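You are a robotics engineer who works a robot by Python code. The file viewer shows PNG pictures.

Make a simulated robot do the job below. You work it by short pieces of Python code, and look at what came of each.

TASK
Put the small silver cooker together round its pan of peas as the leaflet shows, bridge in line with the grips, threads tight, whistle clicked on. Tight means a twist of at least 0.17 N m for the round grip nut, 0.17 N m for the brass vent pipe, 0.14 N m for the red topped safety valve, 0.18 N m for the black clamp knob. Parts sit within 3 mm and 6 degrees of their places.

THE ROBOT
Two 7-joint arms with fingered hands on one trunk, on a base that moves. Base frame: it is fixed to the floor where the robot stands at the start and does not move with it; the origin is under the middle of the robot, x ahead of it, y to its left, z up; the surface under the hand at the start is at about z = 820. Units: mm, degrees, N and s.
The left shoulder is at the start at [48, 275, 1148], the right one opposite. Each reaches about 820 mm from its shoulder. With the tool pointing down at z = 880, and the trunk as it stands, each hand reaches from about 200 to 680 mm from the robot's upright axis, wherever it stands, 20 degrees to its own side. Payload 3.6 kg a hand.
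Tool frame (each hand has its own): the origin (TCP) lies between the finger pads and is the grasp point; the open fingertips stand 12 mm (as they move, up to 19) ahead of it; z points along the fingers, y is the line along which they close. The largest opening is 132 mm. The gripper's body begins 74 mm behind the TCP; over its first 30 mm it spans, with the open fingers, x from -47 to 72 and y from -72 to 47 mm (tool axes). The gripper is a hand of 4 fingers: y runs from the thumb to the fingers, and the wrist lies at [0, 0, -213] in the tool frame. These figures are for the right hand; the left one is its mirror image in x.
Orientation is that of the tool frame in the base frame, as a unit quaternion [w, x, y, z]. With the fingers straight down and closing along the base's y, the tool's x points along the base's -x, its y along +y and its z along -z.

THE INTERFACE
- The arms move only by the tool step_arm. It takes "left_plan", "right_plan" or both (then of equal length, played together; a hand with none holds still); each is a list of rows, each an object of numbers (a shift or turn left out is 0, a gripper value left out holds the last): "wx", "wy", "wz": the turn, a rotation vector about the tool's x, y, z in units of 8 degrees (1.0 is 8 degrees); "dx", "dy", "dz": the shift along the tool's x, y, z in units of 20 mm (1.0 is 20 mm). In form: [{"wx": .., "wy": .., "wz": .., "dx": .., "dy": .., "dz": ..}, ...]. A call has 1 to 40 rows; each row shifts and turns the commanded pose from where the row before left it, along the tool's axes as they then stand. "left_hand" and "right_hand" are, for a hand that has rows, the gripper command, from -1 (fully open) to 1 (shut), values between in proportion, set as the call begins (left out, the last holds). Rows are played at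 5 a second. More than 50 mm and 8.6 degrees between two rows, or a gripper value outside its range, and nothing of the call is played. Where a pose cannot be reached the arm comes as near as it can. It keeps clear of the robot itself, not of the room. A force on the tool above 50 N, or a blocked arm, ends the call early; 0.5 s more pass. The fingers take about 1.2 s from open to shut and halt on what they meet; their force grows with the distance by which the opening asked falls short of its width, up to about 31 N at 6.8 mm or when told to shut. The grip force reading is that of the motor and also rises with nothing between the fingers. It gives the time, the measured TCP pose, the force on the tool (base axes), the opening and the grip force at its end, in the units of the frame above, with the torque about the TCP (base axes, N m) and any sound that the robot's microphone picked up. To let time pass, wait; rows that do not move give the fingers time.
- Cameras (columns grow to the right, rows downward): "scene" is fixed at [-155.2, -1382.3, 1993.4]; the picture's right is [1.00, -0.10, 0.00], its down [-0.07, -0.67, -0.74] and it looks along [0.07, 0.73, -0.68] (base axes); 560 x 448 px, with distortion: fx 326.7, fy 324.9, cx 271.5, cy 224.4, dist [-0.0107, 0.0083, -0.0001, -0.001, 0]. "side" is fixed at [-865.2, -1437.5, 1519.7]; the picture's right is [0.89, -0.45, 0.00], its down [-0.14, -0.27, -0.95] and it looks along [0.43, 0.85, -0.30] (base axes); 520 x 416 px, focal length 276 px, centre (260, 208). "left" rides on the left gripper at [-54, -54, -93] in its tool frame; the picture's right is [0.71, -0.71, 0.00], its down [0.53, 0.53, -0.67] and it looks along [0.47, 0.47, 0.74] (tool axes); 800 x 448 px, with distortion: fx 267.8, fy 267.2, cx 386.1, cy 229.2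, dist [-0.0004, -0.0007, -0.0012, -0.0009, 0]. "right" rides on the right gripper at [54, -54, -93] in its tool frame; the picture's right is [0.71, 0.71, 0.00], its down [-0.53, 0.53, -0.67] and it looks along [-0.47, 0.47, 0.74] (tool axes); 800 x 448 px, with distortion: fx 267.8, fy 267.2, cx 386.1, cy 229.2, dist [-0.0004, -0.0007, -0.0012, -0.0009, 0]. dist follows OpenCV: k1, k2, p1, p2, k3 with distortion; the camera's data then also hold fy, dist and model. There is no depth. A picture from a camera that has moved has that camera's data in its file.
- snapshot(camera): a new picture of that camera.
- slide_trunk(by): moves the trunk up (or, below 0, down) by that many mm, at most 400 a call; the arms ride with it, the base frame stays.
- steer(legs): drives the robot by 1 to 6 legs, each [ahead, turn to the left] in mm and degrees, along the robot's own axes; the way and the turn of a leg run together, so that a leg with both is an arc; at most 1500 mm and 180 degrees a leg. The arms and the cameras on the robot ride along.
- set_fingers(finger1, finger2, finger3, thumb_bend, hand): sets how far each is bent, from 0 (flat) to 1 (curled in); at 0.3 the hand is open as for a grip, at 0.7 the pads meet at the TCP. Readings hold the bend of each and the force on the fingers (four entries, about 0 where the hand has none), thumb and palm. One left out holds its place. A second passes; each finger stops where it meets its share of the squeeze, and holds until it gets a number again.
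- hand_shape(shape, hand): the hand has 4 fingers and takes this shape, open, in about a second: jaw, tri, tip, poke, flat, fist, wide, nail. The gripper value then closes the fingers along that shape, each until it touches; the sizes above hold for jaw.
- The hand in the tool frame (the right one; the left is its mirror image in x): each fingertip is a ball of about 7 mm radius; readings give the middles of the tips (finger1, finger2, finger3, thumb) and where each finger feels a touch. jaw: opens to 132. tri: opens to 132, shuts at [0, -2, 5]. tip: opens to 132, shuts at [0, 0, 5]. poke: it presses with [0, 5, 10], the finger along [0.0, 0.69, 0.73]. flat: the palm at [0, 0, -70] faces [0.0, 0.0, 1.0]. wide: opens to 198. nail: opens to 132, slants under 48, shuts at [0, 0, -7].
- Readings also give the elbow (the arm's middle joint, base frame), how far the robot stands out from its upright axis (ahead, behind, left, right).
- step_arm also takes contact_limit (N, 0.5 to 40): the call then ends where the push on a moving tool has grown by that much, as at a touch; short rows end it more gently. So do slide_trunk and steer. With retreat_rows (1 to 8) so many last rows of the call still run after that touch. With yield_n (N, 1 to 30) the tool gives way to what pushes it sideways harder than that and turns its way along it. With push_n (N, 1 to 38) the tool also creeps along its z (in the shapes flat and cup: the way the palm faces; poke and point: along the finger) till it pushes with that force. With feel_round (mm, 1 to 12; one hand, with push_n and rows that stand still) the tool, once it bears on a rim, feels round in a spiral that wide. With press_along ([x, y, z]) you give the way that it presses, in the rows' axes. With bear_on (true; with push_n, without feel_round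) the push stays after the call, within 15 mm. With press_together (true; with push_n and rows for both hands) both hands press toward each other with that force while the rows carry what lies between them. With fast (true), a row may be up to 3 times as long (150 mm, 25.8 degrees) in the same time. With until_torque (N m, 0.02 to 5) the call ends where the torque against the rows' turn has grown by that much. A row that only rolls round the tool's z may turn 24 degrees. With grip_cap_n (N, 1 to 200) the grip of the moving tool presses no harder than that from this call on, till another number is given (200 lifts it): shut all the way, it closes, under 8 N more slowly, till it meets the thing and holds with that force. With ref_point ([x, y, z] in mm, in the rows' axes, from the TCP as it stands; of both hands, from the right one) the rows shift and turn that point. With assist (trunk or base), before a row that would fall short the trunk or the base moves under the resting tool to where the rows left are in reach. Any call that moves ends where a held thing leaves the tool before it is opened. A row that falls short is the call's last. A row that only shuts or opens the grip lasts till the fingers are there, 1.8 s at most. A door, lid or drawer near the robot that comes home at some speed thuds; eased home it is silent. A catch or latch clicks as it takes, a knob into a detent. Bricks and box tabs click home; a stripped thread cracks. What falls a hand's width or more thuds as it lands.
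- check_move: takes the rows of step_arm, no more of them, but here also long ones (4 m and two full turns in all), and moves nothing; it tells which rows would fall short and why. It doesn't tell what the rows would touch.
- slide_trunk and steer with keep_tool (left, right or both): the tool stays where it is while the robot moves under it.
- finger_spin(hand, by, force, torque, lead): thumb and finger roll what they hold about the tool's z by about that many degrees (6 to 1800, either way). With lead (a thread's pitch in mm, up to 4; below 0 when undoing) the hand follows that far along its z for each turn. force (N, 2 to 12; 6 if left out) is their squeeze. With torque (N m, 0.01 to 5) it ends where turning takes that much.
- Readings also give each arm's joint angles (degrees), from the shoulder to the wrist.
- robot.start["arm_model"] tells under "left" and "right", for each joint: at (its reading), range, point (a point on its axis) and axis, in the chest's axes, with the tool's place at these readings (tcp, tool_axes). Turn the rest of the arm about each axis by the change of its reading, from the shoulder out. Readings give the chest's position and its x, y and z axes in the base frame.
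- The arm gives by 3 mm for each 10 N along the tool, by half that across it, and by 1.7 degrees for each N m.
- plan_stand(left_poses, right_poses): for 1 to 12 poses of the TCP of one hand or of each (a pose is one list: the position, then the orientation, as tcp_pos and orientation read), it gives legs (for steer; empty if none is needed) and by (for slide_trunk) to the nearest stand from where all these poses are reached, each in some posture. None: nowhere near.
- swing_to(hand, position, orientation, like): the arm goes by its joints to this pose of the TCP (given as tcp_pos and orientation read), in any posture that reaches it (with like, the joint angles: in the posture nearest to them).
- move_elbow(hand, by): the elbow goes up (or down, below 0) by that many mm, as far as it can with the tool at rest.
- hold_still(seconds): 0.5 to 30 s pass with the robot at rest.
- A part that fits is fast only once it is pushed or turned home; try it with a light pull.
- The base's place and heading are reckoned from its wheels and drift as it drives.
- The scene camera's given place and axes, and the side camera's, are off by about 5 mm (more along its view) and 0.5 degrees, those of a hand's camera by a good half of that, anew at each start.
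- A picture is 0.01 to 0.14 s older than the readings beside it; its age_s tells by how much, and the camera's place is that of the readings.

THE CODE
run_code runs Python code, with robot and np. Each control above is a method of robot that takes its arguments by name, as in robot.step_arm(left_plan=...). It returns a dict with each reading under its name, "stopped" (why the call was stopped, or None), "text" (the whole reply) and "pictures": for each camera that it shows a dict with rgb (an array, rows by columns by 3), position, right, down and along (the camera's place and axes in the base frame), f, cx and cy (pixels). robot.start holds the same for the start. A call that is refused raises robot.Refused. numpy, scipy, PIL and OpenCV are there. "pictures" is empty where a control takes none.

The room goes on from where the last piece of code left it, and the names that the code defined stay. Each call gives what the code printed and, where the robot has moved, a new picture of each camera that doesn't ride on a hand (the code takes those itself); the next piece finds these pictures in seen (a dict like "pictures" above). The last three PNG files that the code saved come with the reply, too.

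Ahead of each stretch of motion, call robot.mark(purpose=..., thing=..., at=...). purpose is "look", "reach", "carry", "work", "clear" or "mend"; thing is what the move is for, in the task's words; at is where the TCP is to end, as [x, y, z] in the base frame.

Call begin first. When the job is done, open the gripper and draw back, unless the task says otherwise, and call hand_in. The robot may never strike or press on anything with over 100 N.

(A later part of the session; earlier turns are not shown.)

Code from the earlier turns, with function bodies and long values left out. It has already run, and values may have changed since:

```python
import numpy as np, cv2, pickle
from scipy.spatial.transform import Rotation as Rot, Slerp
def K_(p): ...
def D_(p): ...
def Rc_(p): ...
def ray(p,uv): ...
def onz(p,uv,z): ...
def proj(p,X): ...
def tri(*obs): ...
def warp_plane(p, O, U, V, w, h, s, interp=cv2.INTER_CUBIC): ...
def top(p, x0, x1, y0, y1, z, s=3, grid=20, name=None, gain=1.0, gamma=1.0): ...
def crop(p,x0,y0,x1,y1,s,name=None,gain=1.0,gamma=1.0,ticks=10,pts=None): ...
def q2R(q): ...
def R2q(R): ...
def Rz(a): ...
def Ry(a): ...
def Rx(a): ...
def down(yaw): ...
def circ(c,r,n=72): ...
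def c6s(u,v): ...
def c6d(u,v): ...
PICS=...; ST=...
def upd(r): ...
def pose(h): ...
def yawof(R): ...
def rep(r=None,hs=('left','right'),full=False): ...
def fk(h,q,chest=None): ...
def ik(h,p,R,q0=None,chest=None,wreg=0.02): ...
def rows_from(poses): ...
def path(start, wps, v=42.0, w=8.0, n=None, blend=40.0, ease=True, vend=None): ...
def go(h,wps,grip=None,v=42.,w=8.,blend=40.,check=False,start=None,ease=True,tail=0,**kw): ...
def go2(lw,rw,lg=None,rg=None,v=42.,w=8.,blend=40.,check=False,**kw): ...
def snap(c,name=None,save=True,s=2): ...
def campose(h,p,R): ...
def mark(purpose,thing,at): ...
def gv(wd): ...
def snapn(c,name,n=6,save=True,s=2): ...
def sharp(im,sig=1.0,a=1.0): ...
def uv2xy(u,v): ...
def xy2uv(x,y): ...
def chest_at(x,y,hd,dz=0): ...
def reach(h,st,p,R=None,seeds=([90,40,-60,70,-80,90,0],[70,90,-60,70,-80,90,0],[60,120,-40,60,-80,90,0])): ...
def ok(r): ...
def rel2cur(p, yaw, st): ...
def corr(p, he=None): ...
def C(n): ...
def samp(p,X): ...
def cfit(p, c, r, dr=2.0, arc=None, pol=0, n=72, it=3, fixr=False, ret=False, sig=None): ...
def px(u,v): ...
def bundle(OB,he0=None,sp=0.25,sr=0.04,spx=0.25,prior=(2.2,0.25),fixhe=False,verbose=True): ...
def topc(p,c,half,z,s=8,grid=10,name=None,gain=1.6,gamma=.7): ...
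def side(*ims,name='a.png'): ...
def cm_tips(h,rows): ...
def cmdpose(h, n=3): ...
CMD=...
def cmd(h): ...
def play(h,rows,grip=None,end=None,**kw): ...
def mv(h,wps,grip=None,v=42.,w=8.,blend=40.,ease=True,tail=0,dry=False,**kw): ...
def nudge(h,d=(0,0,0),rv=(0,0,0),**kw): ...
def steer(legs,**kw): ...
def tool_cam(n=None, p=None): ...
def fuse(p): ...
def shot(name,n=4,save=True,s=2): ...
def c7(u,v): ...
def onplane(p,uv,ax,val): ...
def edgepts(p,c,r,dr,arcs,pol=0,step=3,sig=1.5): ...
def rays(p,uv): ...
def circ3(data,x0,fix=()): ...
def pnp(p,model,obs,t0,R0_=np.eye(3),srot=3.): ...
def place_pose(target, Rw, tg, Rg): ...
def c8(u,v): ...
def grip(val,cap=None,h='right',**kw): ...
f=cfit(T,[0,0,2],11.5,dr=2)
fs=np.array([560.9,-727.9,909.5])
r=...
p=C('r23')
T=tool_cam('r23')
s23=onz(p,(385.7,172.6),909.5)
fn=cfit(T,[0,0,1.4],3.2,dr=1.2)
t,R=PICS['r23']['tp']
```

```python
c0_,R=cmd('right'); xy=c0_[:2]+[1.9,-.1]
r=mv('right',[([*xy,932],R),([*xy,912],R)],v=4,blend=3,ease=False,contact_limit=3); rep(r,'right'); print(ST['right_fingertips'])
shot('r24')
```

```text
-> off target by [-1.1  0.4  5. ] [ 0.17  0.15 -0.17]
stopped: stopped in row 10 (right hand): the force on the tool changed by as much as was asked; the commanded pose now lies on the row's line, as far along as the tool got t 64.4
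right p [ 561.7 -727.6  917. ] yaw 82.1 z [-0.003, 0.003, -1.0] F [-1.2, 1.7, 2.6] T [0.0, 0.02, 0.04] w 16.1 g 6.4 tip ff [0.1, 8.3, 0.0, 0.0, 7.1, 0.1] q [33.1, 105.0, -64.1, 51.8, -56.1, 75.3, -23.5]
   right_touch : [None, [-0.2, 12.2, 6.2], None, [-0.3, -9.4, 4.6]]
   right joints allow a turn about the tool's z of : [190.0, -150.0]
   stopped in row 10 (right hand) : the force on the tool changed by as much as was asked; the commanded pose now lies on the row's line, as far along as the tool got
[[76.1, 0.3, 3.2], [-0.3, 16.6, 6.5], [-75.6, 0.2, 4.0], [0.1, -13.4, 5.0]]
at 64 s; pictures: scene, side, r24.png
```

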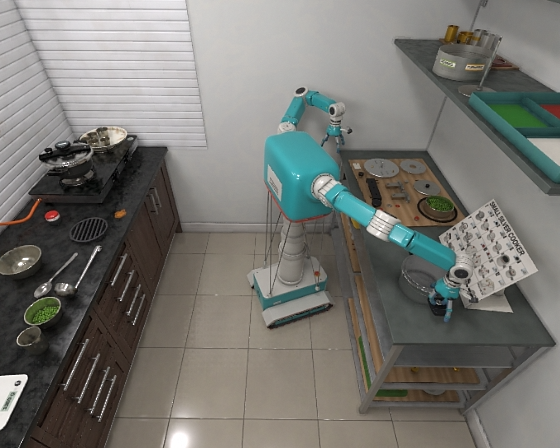

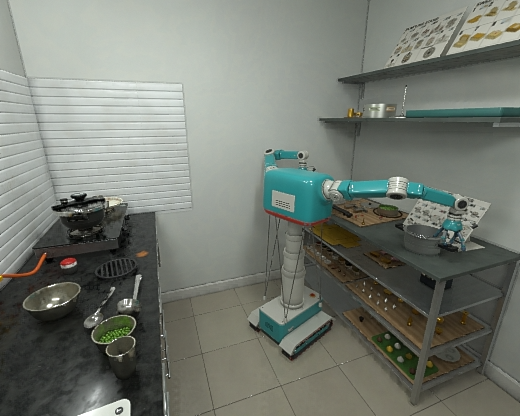

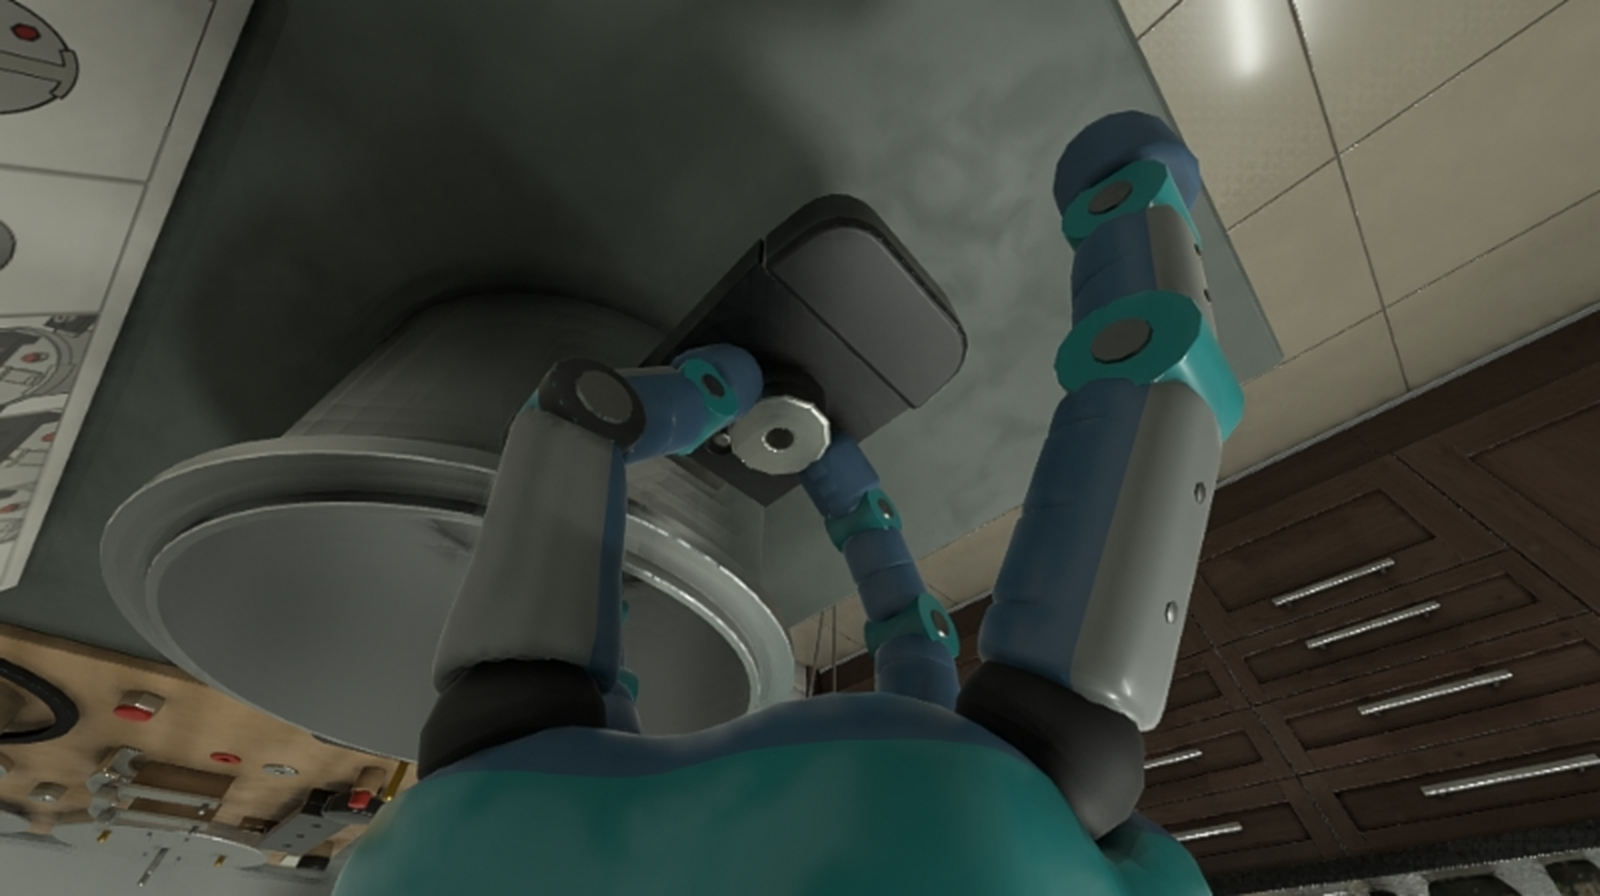

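```python
mark('work','round grip nut',pose('right')[0])
r=upd(robot.finger_spin(hand='right',by=10,force=6,torque=0.2,lead=1.5)); CMD['right']=None; rep(r,'right',full=True)
shot('r25')
```

```text
stopped: None t 69.3
right p [ 561.1 -727.5  916.7] yaw 72.3 z [-0.002, 0.003, -1.0] F [0.2, 0.1, 0.2] T [0.0, 0.01, 0.02] w 24.2 g 0.1 tip ff [0.0, 0.0, 0.0, 0.0, 0.0, 0.1] q [33.1, 105.0, -64.3, 51.8, -56.0, 75.2, -13.8]
   left_mean force : [0.05, 0.18, 0.1]
   right_mean force : [0.48, 0.36, 0.36]
   fingers rolled : 10.0
   strokes : 1
time_s: 69.3
left_tcp_pos: [373.6, 285.7, 1043.3]
left_orientation: [-0.001, -0.124, 0.992, -0.001]
left_force: [0.3, 0.4, 0.2]
left_mean force: [0.05, 0.18, 0.1]
left_torque: [0.02, -0.01, 0.0]
left_width: 132.0
left_grip_force: 0.0
left_shape: jaw
left_bend: [0.3, 0.3, 0.3, 0.3]
left_finger forces: [0.1, 0.0, 0.0, 0.0, 0.0, 0.0]
left_fingertips: [[-73.5, -0.4, 5.2], [0.1, 73.2, 4.7], [73.4, -0.9, 4.5], [0.6, -73.3, 5.2]]
left_joint angles: [94.3, 73.8, -63.7, 131.9, -66.5, 92.8, -9.6]
left_elbow: [236.6, 538.6, 1233.6]
right_tcp_pos: [561.1, -727.5, 916.7]
right_orientation: [0.0, -0.59, 0.808, 0.002]
right_force: [0.2, 0.1, 0.2]
right_mean force: [0.48, 0.36, 0.36]
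right_torque: [0.0, 0.01, 0.02]
right_width: 24.2
right_grip_force: 0.1
right_shape: tip
right_bend: [0.05, 0.62, 0.05, 0.63]
right_finger forces: [0.0, 0.0, 0.0, 0.0, 0.0, 0.1]
right_fingertips: [[96.2, -0.2, -8.5], [-0.9, 19.8, 6.3], [-97.0, 0.1, -10.1], [0.2, -18.5, 4.3]]
right_joint angles: [33.1, 105.0, -64.3, 51.8, -56.0, 75.2, -13.8]
right_elbow: [334.8, -559.5, 1189.9]
trunk travel left (down, up): [-396.0, 279.0]
robot x, y, heading: [117.9, -13.1, 14.0]
stands out: [400.0, 260.0, 566.0, 908.0]
chest position: [127.9, -8.6, 1120.3]
chest axes: [[0.9689, 0.2442, -0.0401], [-0.2444, 0.9697, 0.0], [0.0389, 0.0098, 0.9992]]
fingers rolled: 10.0
strokes: 1
at 69 s; pictures: scene, side, r25.png
```

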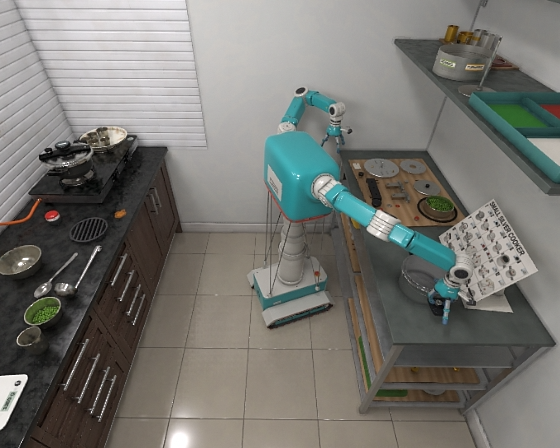

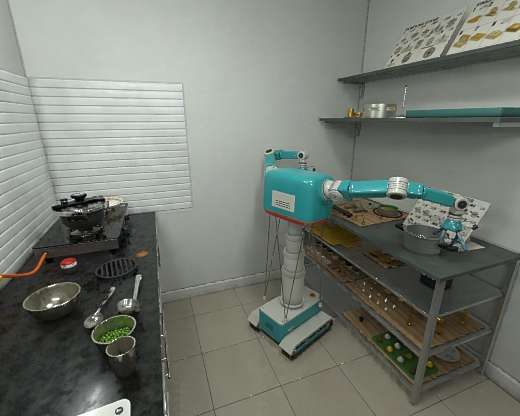

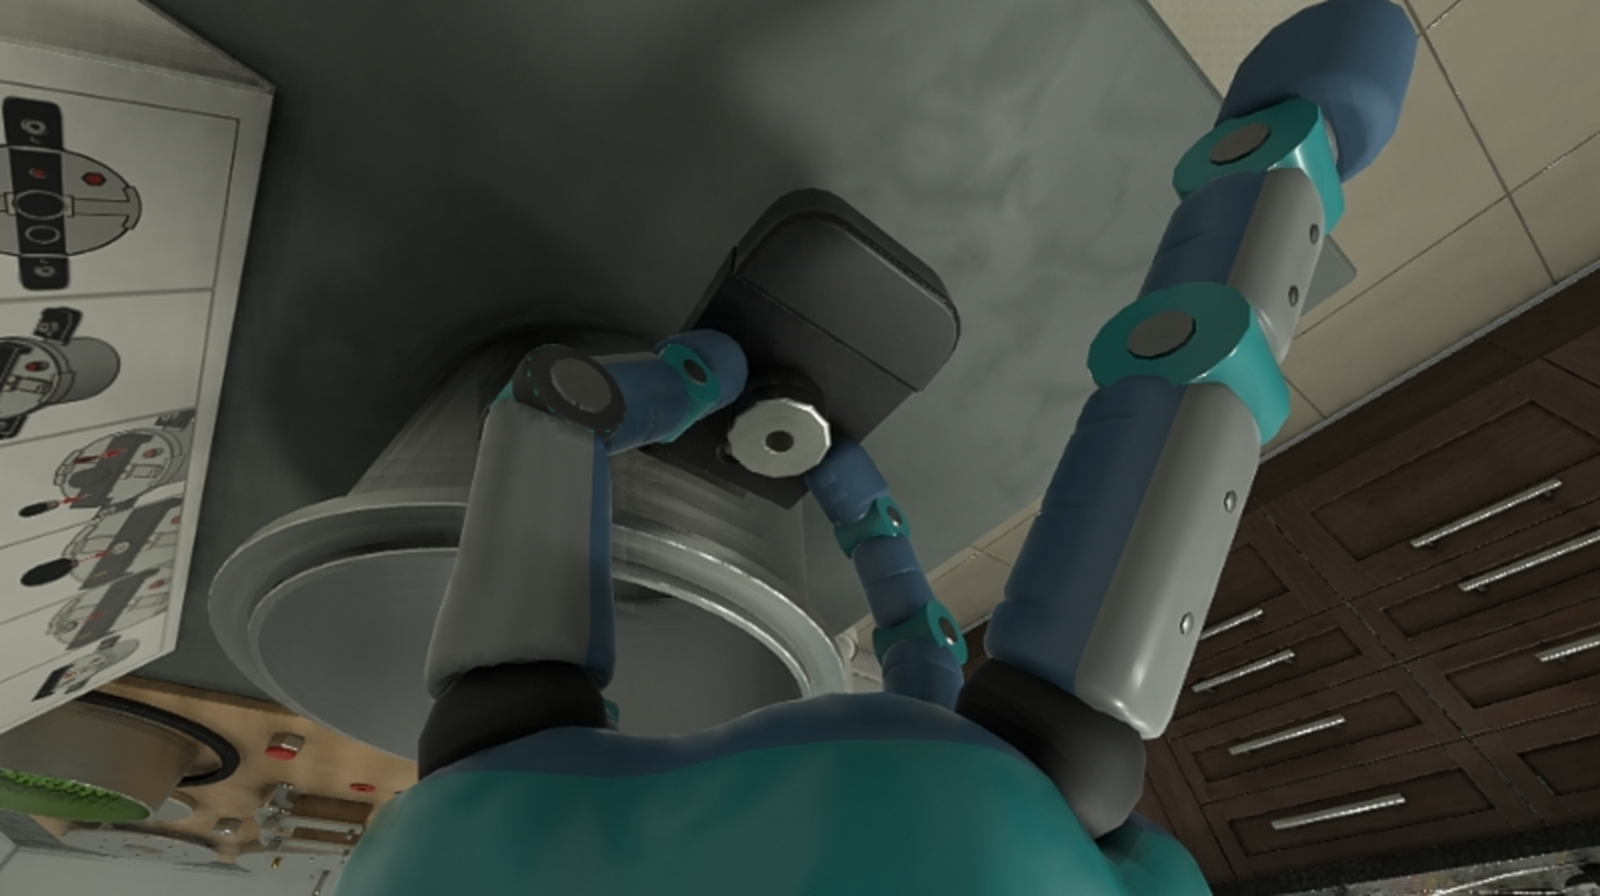

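```python
T=tool_cam('r24')
for w_ in(7,8,9):
    print(w_,'thumb gripping',[onplane(T,px(*q),0,w_).round(1).tolist() for q in[(603,397),(713,384)]],'f2 gripping',[onplane(T,px(*q),0,w_).round(1).tolist() for q in[(940,624),(885,509)]])
    print(w_,'thumb open',[onplane(T,px(*q),0,w_).round(1).tolist() for q in[(578,384),(694,370)]],'f2 open',[onplane(T,px(*q),0,w_).round(1).tolist() for q in[(947,628),(895,517)]])
pc_=np.array([579.3,-589.0])
ims=[]
for n,box in(('r24',(40,200,260,350)),('r15',(160,80,420,320))):
    p=C(n); pts=np.vstack([proj(p,circ([*pc_,927.5],104,120)),proj(p,circ([*pc_,932],87.5,120))])
    ims.append(crop(p,*box,5 if n=='r24' else 4,gain=1.6,gamma=.8,pts=pts,ticks=20))
side(*ims)
crop(PICS['r24'],240,160,500,350,6,'b.png',gain=1.8,gamma=.7)
```

```text
7 thumb gripping [[7.0, -41.8, -32.4], [7.0, -24.0, -10.5]] f2 gripping [[7.0, 42.5, -32.5], [7.0, 29.4, -7.5]]
7 thumb open [[7.0, -45.6, -33.1], [7.0, -28.5, -10.7]] f2 open [[7.0, 45.3, -32.3], [7.0, 33.3, -7.5]]
8 thumb gripping [[8.0, -42.1, -33.7], [8.0, -24.6, -12.2]] f2 gripping [[8.0, 40.5, -33.8], [8.0, 27.6, -9.3]]
8 thumb open [[8.0, -45.8, -34.3], [8.0, -29.1, -12.4]] f2 open [[8.0, 43.2, -33.6], [8.0, 31.5, -9.3]]
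9 thumb gripping [[9.0, -42.4, -34.9], [9.0, -25.3, -14.0]] f2 gripping [[9.0, 38.4, -35.1], [9.0, 25.9, -11.1]]
9 thumb open [[9.0, -46.0, -35.6], [9.0, -29.6, -14.2]] f2 open [[9.0, 41.1, -34.9], [9.0, 29.6, -11.1]]
at 69 s; pictures: b.png
```

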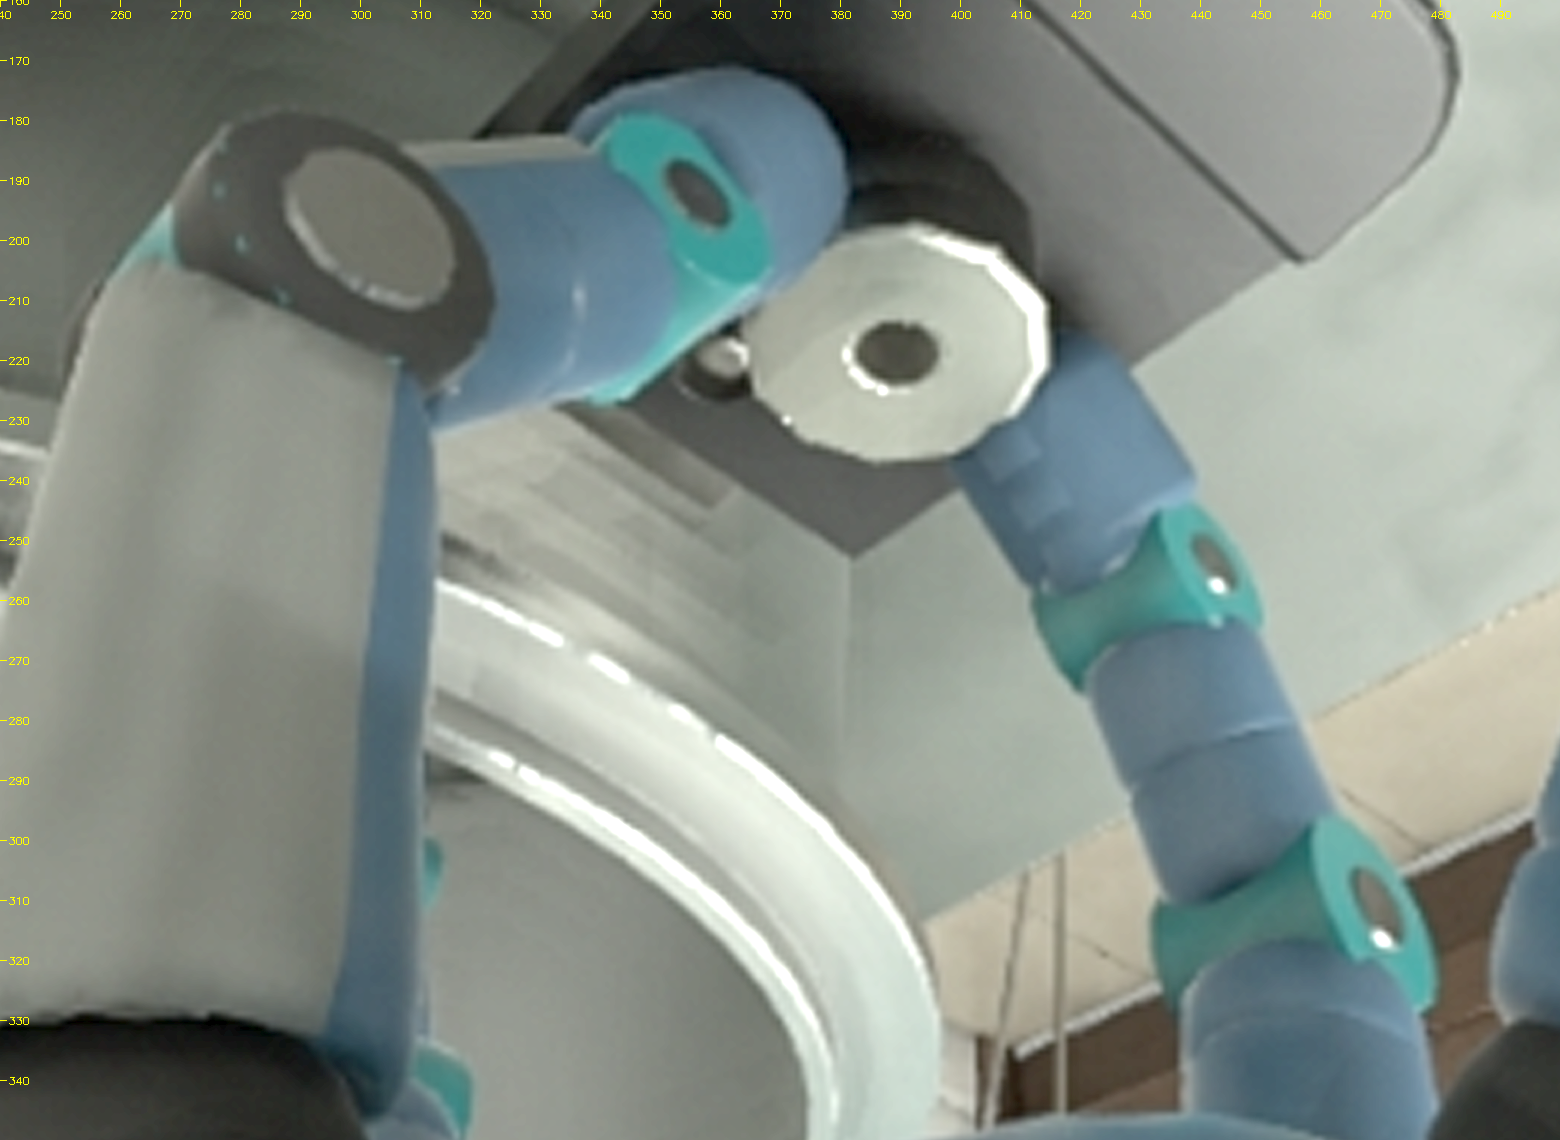

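```python
c=[579.3,-589,927.5]
eo=[(C('r8'),edgepts(C('r8'),c,104,4,[(62,115),(176,195)],pol=-1)),(C('r9'),edgepts(C('r9'),c,104,4,[(78,112),(138,158)],pol=-1)),
    (C('r12'),edgepts(C('r12'),c,104,4,[(45,75),(88,100),(130,150)],pol=-1)),(C('r10'),edgepts(C('r10'),c,104,4,[(45,75),(88,100),(135,160)],pol=-1)),
    (C('r15'),edgepts(C('r15'),c,104,4,[(-15,45)],pol=-1)),(C('r24'),edgepts(C('r24'),c,104,4,[(-15,30)],pol=-1)),(C('r23'),edgepts(C('r23'),c,104,4,[(-15,30)],pol=-1))]
xo,e=circ3(eo,c+[104]); print(xo,e)
for p,uv in eo:
    E=np.array([onz(p,q,xo[2]) for q in uv]); print((np.linalg.norm(E[:,:2]-xo[:2],axis=1)-xo[3]).round(1)[::3])
ims=[]
for n,box in(('r24',(40,200,260,350)),('r15',(160,80,420,320))):
    p=C(n); pts=np.vstack([proj(p,circ(xo[:3],xo[3],120)),proj(p,circ([*xo[:2],xo[2]+4.5],87.5,120))])
    ims.append(crop(p,*box,4.5 if n=='r24' else 3.5,gain=1.6,gamma=.8,pts=pts,ticks=20))
side(*ims,name='c.png')
```

```text
[ 579.5  -588.87  924.96  103.51] 0.28520927291516784
[ 0.   0.  -0.1 -0.2 -0.1 -0.5 -0.3  0. ]
[ 0.3  0.5  0.4  0.3 -0.1 -0.2 -0.1]
[-0.4 -0.6 -0.1  4.6  4.8  0.1  0.8]
[ 1.4  1.2  0.9  0.5  0.6 -0.5 -0.3  0.4]
[ 0.2  0.1  0.4  0.3 -0.3 -0.1 -0.1]
[-0.  -0.3 -0.5  0.2  8.6  6.8]
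[ 0.6  0.2 -0.1 -0.2 -0.1  0.4]
at 69 s; pictures: c.png
```

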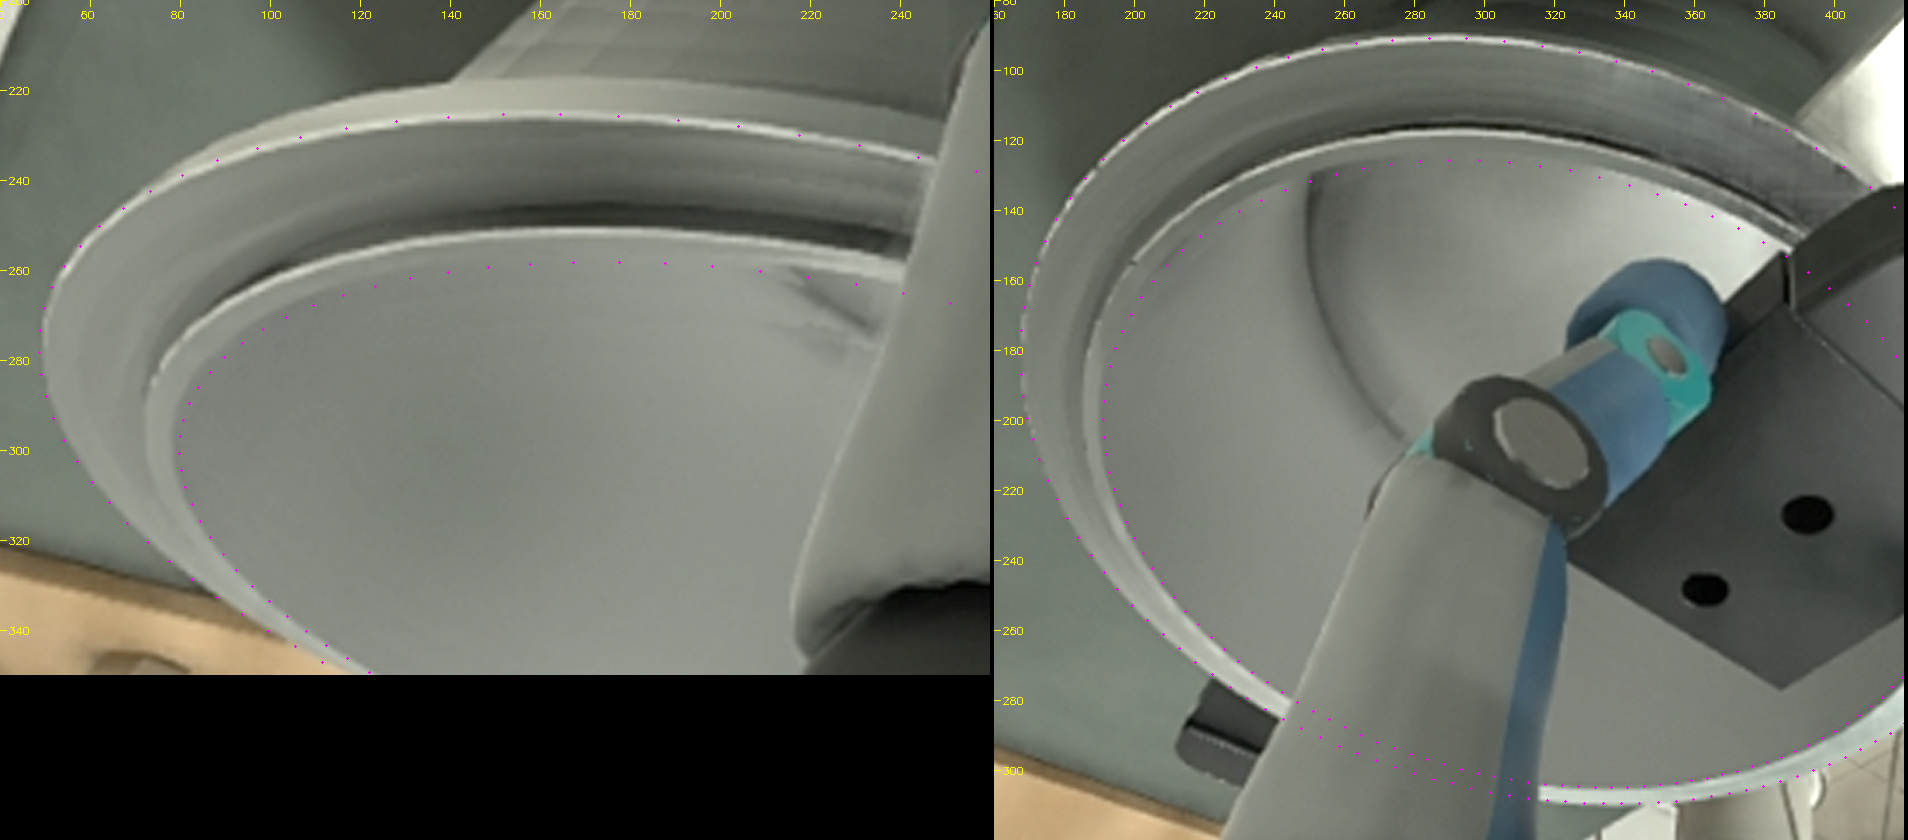

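```python
def nut_in_tool(n,z0,r_out=11.6,r_in=3.2):
    T=tool_cam(n); a=cfit(T,[0,0,z0],r_in,dr=2.0); b=cfit(T,a['c'],r_out,dr=1.2); return a,b
a,b=nut_in_tool('r25',.6); print(a,b)
t,R=PICS['r25']['tp']; pc,Rc=cmd('right'); print('cmd',pc,yawof(Rc),Rc[:,2].round(4).tolist(),'fused',t,'nut',t+R@a['c'])
def roll(deg,step=22.,h='right',grip=None,ease=True,**kw):
    # positive: about the tool's z, clockwise seen from above
    n=int(np.ceil(abs(deg)/step+(1 if ease and abs(deg)>2*step else 0))); k=np.ones(n)
    if ease and abs(deg)>2*step: k[0]=k[-1]=.5
    rows=[dict(wz=float(deg*x/k.sum()/8)) for x in k]; p,R=cmd(h)
    assert ok(robot.check_move(**{h+'_plan':rows[:40]})),'not in reach'
    return play(h,rows,grip,(p,R@Rz(deg)),**kw)
mark('work','round grip nut',[pc[0],pc[1],917])
r=mv('right',[(pc+[0,0,30],down(72.3))],v=20)
upd(robot.hand_shape(shape='jaw',hand='right'))
r=roll(-(217.3-72.3),grip=gv(33)); rep(r,'right'); print(ST['right_fingertips'])
shot('r26')
```

```text
{'c': array([-0.6,  1.4,  0.6]), 'r': 3.2283466876919533, 'med': 0.04994591268802284, 'n': 72, 'uv': array([389.4 , 220.29])} {'c': array([-0.45,  1.17,  0.6 ]), 'r': 11.63967397733789, 'med': 0.1475678200454933, 'n': 72, 'uv': array([389.29, 219.84])}
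cmd [ 562.25 -728.5   915.83] 72.34263754772088 [0.0, 0.0, -1.0] fused [ 561.87 -728.09  916.44] nut [ 560.72 -727.09  915.85]
   -> off target by [-1.35  0.2   1.27] [ 0.18  0.14 -0.03]
stopped: None t 73.2
right p [ 561.8 -728.1  945.8] yaw -142.8 z [-0.001, -0.003, -1.0] F [0.0, -0.5, 0.3] T [-0.03, 0.0, 0.02] w 35.5 g 0.3 jaw ff [0.0, 0.1, 0.0, 0.1, 0.0, 0.1] q [29.8, 106.8, -56.3, 51.7, -58.6, 79.5, -157.9]
   right joints allow a turn about the tool's z of : [330.0, -10.0]
[[19.8, 0.4, 4.1], [0.0, 20.3, 4.2], [-19.2, 0.7, 3.4], [0.0, -25.6, 4.5]]
at 73 s; pictures: scene, side, r26.png
```

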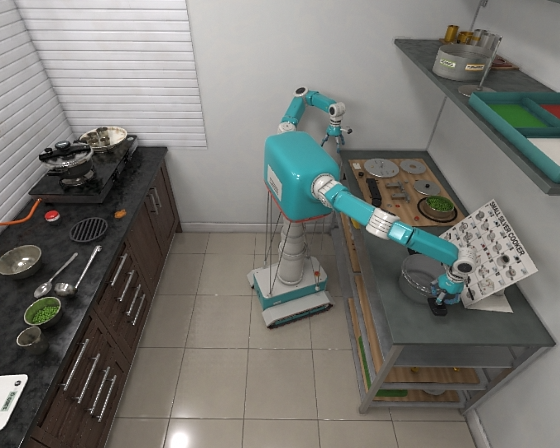

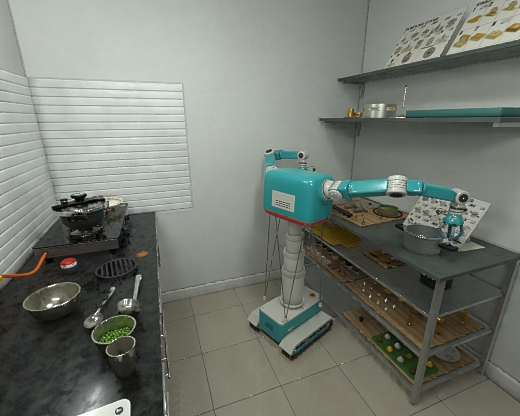

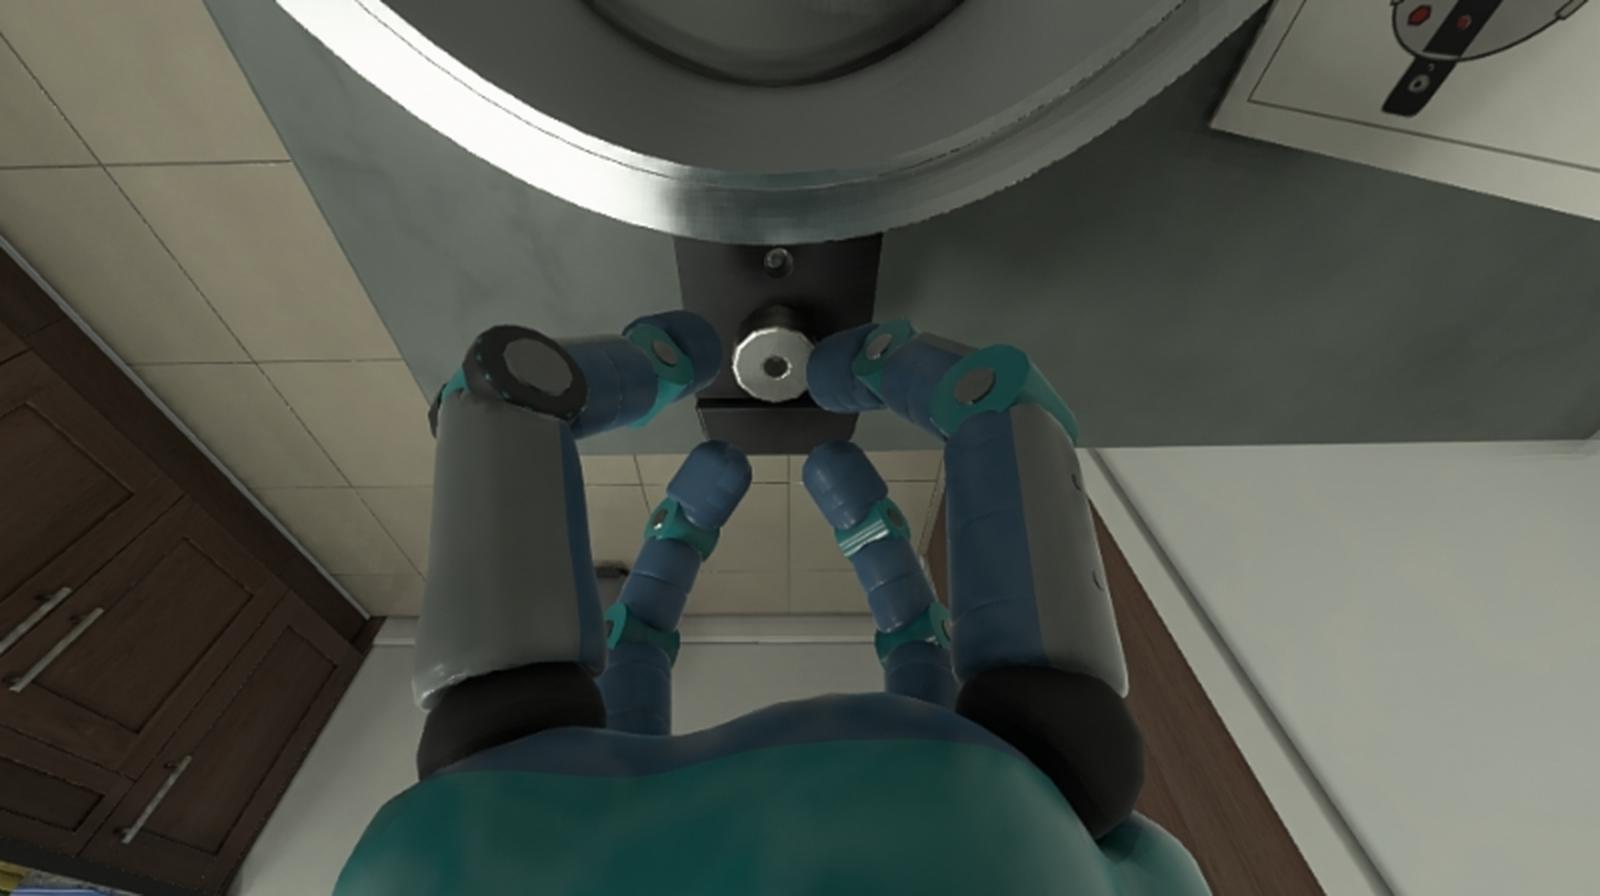

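```python
T=tool_cam('r26')
print('thumb',[onplane(T,px(*q),0,8).round(1).tolist() for q in[(538,365),(663,350)]],'f1',[onplane(T,px(*q),1,-8).round(1).tolist() for q in[(976,385),(878,346)]])
T=tool_cam('r20'); print('thumb r20 (26.5)',[onplane(T,px(*q),0,8).round(1).tolist() for q in[(548,368),(668,355)]])
a25=cfit(C('r25'),[561,-727.5,916],3.2,dr=2); a26=cfit(C('r26'),[561,-727.5,916],3.2,dr=2); print(a25,a26)
print(tri((C('r25'),a25['uv']),(C('r26'),a26['uv'])), PICS['r26']['tp'][0]-cmd('right')[0])
```

```text
thumb [[8.0, -51.2, -35.7], [8.0, -35.7, -13.5]] f1 [[45.4, -8.0, -34.3], [33.4, -8.0, -9.5]]
thumb r20 (26.5) [[8.0, -50.0, -35.1], [8.0, -34.6, -13.8]]
{'c': array([ 560.78, -727.21,  916.  ]), 'r': 3.2277363603057996, 'med': 0.04789715945806461, 'n': 72, 'uv': array([389.39, 220.29])} {'c': array([ 561.08, -727.66,  916.  ]), 'r': 3.284544371816654, 'med': 0.08809452776114446, 'n': 72, 'uv': array([387.27, 182.99])}
(array([ 561.02, -727.47,  916.36]), [0.09, 0.09]) [-0.72  0.71  0.28]
at 73 s; pictures: none, as the robot has not moved
```

```python
ax=np.array([561.8,-728.6])
r=mv('right',[([*ax,917.3],down(217.3))],v=10,grip=gv(37),contact_limit=4); rep(r,'right'); print(ST['right_fingertips'])
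if not r['stopped']:
    r=grip(1,6)
    shot('r27')
```

```text
-> off target by [-1.7 -0.3  0.2] [-0.15  0.07 -0.1 ]
stopped: None t 74.8
right p [ 560.1 -728.9  917.5] yaw -142.8 z [-0.001, -0.003, -1.0] F [0.2, -0.1, 0.4] T [0.03, -0.03, 0.0] w 37.4 g 0.0 jaw ff [0.0, 0.0, 0.0, 0.0, 0.0, 0.1] q [27.3, 105.2, -57.5, 52.3, -57.0, 75.5, -157.9]
   right joints allow a turn about the tool's z of : [330.0, -10.0]
[[25.0, -0.3, 5.2], [0.2, 24.8, 5.0], [-25.5, -0.2, 4.7], [-0.8, -24.7, 5.1]]
stopped: None t 76.2
right p [ 560.2 -728.9  917.5] yaw -142.8 z [-0.004, -0.001, -1.0] F [-0.4, 0.8, 0.3] T [0.03, 0.0, -0.01] w 18.0 g 4.1 jaw ff [4.2, 3.2, 3.3, 0.0, 4.4, 0.1] q [27.4, 105.0, -57.5, 52.1, -57.1, 75.7, -158.0]
   left_mean force : [-0.24, -0.08, 0.16]
   right_mean force : [-0.1, 0.27, 0.23]
   right_touch : [[12.3, -0.7, 5.9], [1.2, 11.6, 5.3], [-11.0, 0.7, 4.9], [-1.0, -12.8, 6.5]]
   right joints allow a turn about the tool's z of : [330.0, -10.0]
   tips [[16.8, -0.2, 6.4], [0.1, 16.1, 4.3], [-15.5, 0.4, 5.0], [0.0, -15.8, 6.4]]
at 76 s; pictures: scene, side, r27.png
```

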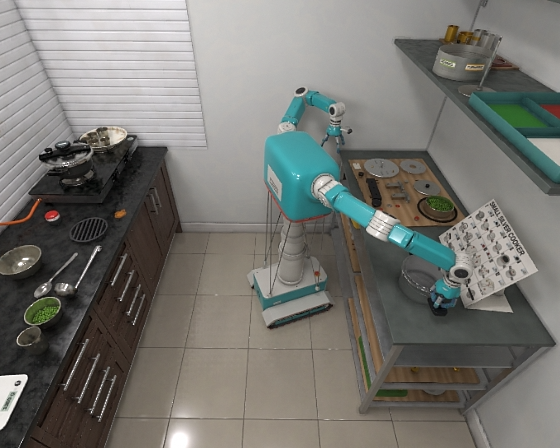

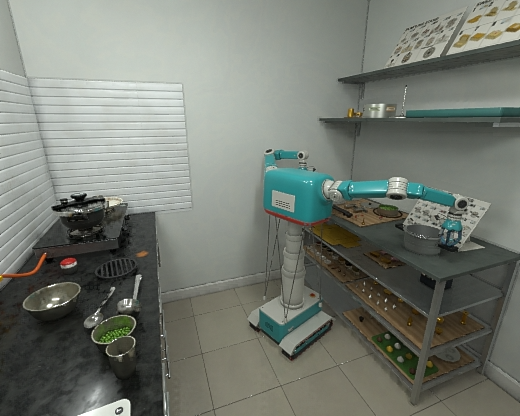

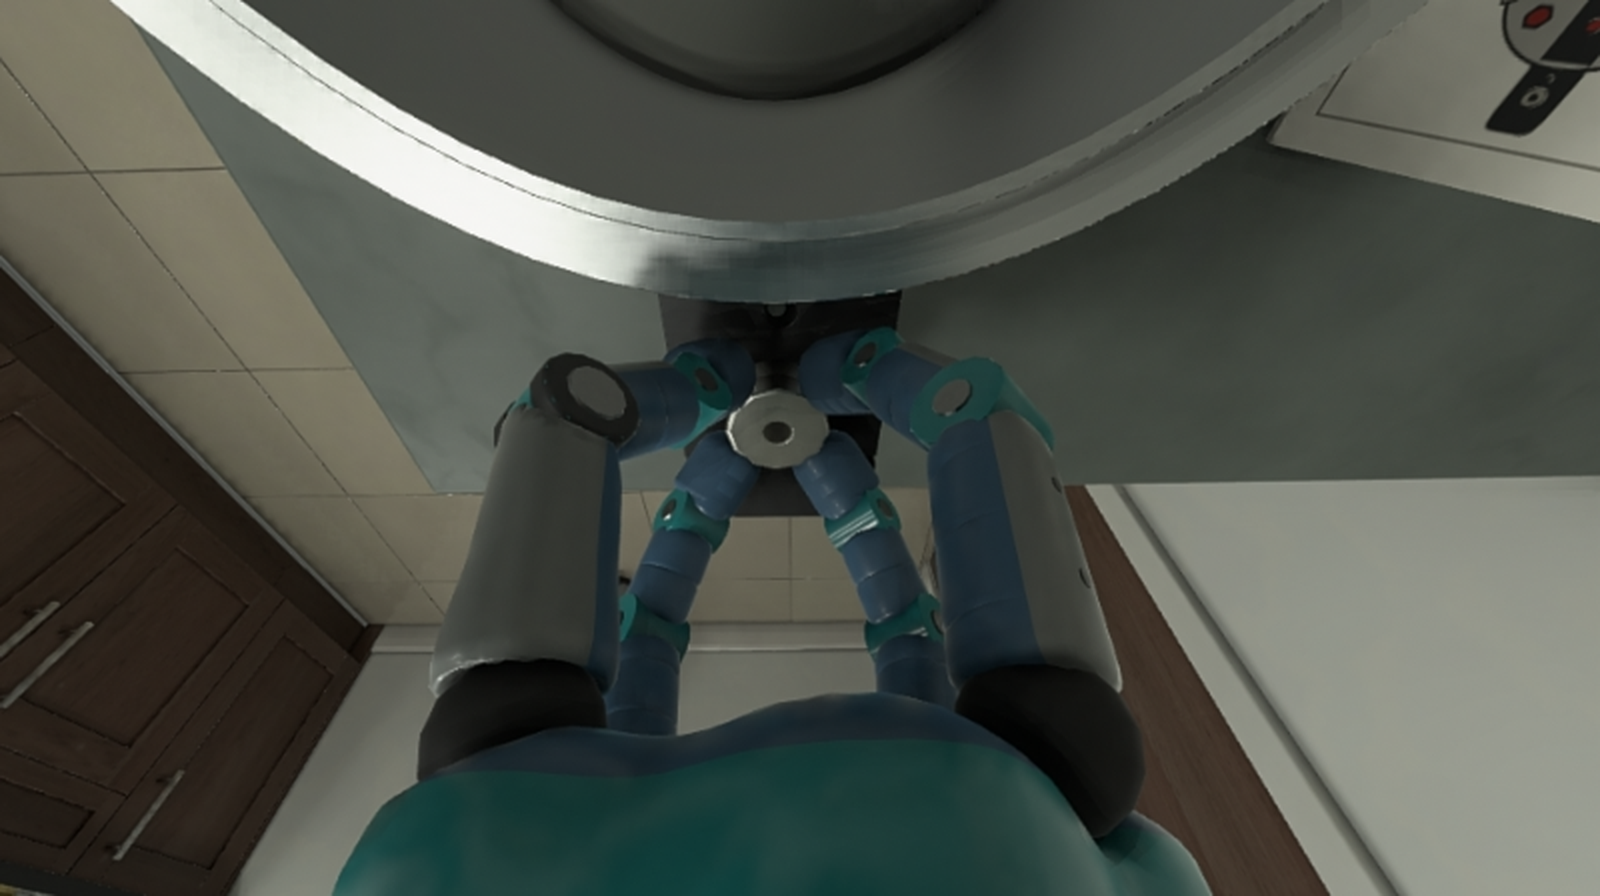

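```python
r=roll(270,step=20,push_n=2,until_torque=0.1); rep(r,'right'); print(ST['right_fingertips'])
shot('r28'); a=cfit(C('r28'),[561,-727.5,915],3.2,dr=2); print(a)
T=tool_cam('r28'); print(cfit(T,[0,0,1],3.2,dr=2)); T=tool_cam('r27'); print(cfit(T,[0,0,1],3.2,dr=2))
```

```text
stopped: stopped in row 9 (right hand): the torque grew by the amount asked; the commanded pose is now the measured one t 78.5
right p [ 559.9 -729.3  917.1] yaw 88.1 z [0.002, 0.013, -1.0] F [0.3, -0.7, 2.0] T [0.21, 0.03, -0.08] w 18.7 g 6.5 jaw ff [5.1, 5.1, 20.2, 0.1, 6.6, 0.0] q [27.9, 105.0, -58.5, 51.3, -55.7, 75.7, -30.1]
   right_touch : [[10.2, -0.1, 5.1], [0.0, 10.7, 5.1], [-12.8, 0.2, 4.6], [-0.7, -11.7, 5.4]]
   right joints allow a turn about the tool's z of : [200.0, -140.0]
   stopped in row 9 (right hand) : the torque grew by the amount asked; the commanded pose is now the measured one
[[15.3, -0.6, 5.0], [-0.2, 15.8, 5.2], [-15.5, 0.4, 5.0], [-0.4, -16.0, 4.9]]
{'c': array([ 560.47, -728.15,  915.  ]), 'r': 3.30261297682941, 'med': 0.04265006907363156, 'n': 72, 'uv': array([386.01, 217.16])}
{'c': array([-0.61, -0.8 ,  1.  ]), 'r': 3.2590213087548934, 'med': 0.035579449376077044, 'n': 72, 'uv': array([386.01, 217.16])}
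{'c': array([ 0.65, -0.71,  1.  ]), 'r': 3.200770091022203, 'med': 0.057045410633117744, 'n': 72, 'uv': array([388.1 , 215.76])}
at 78 s; pictures: scene, side, r28.png
```

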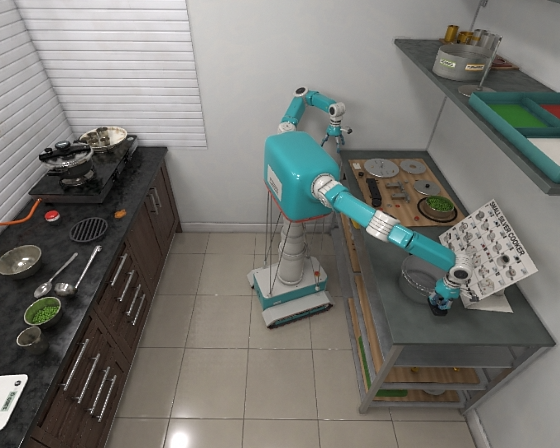

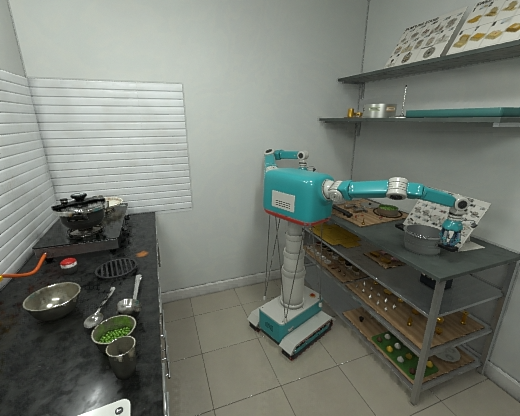

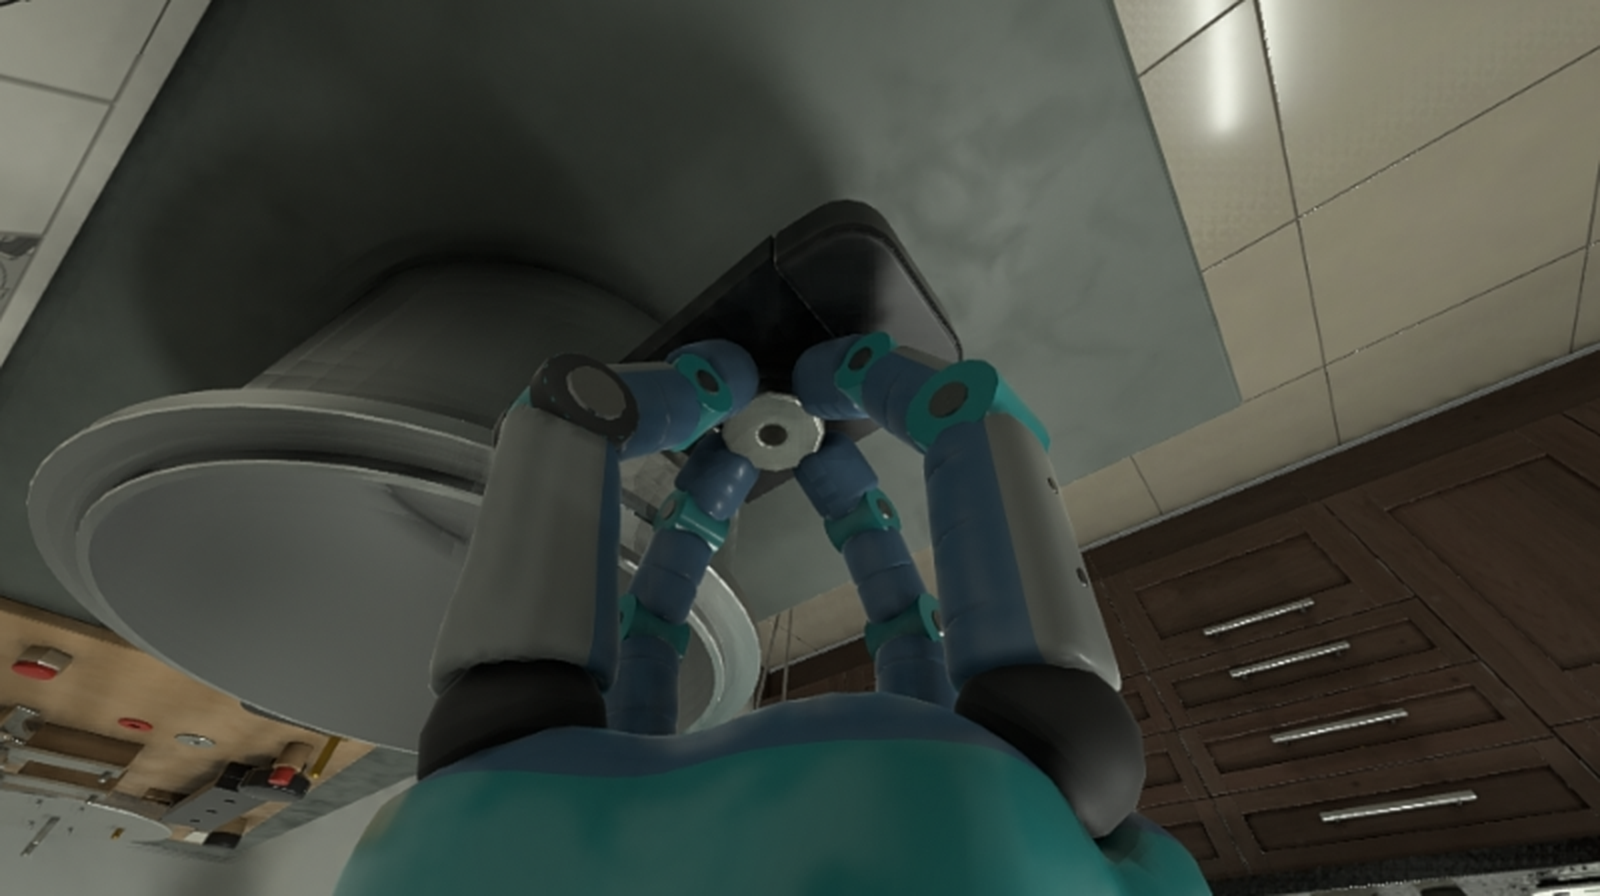

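```python
def lean(yaw,dirdeg,ang):
    # tool pointing down with this yaw, wrist leaning toward dirdeg by ang
    a=np.array([-np.sin(np.radians(dirdeg)),np.cos(np.radians(dirdeg)),0]); return Rot.from_rotvec(a*np.radians(ang)).as_matrix()@down(yaw)
Rl=lean(88,-97.7,6); print(Rl[:,2])
cen=np.array([561.6,-728.2,912.8])
mark('mend','round grip nut',cen-5*Rl[:,2])
r=mv('right',[(cen-5*Rl[:,2],Rl)],w=2.5,ease=False); rep(r,'right'); print(ST['right_fingertips'])
shot('r29')
```

```text
[ 0.01  0.1  -0.99]
   -> off target by [-1.63 -0.28 -0.27] [-0.04  0.29  0.07]
stopped: None t 79.7
right p [ 559.9 -729.   917.5] yaw 88.1 z [0.009, 0.103, -0.995] F [0.2, -3.7, -0.4] T [-0.06, 0.0, 0.0] w 17.8 g 4.6 jaw ff [5.3, 3.5, 4.2, 0.0, 5.3, 0.1] q [29.4, 101.3, -57.5, 42.7, -53.3, 81.9, -35.2]
   right_touch : [[11.4, -0.2, 6.2], [0.1, 11.4, 4.9], [-11.8, -0.3, 3.6], [0.6, -11.1, 5.7]]
   right joints allow a turn about the tool's z of : [210.0, -130.0]
[[16.4, -0.3, 5.6], [0.0, 15.8, 5.0], [-15.5, 0.4, 5.0], [-0.6, -15.8, 5.5]]
at 80 s; pictures: scene, side, r29.png
```

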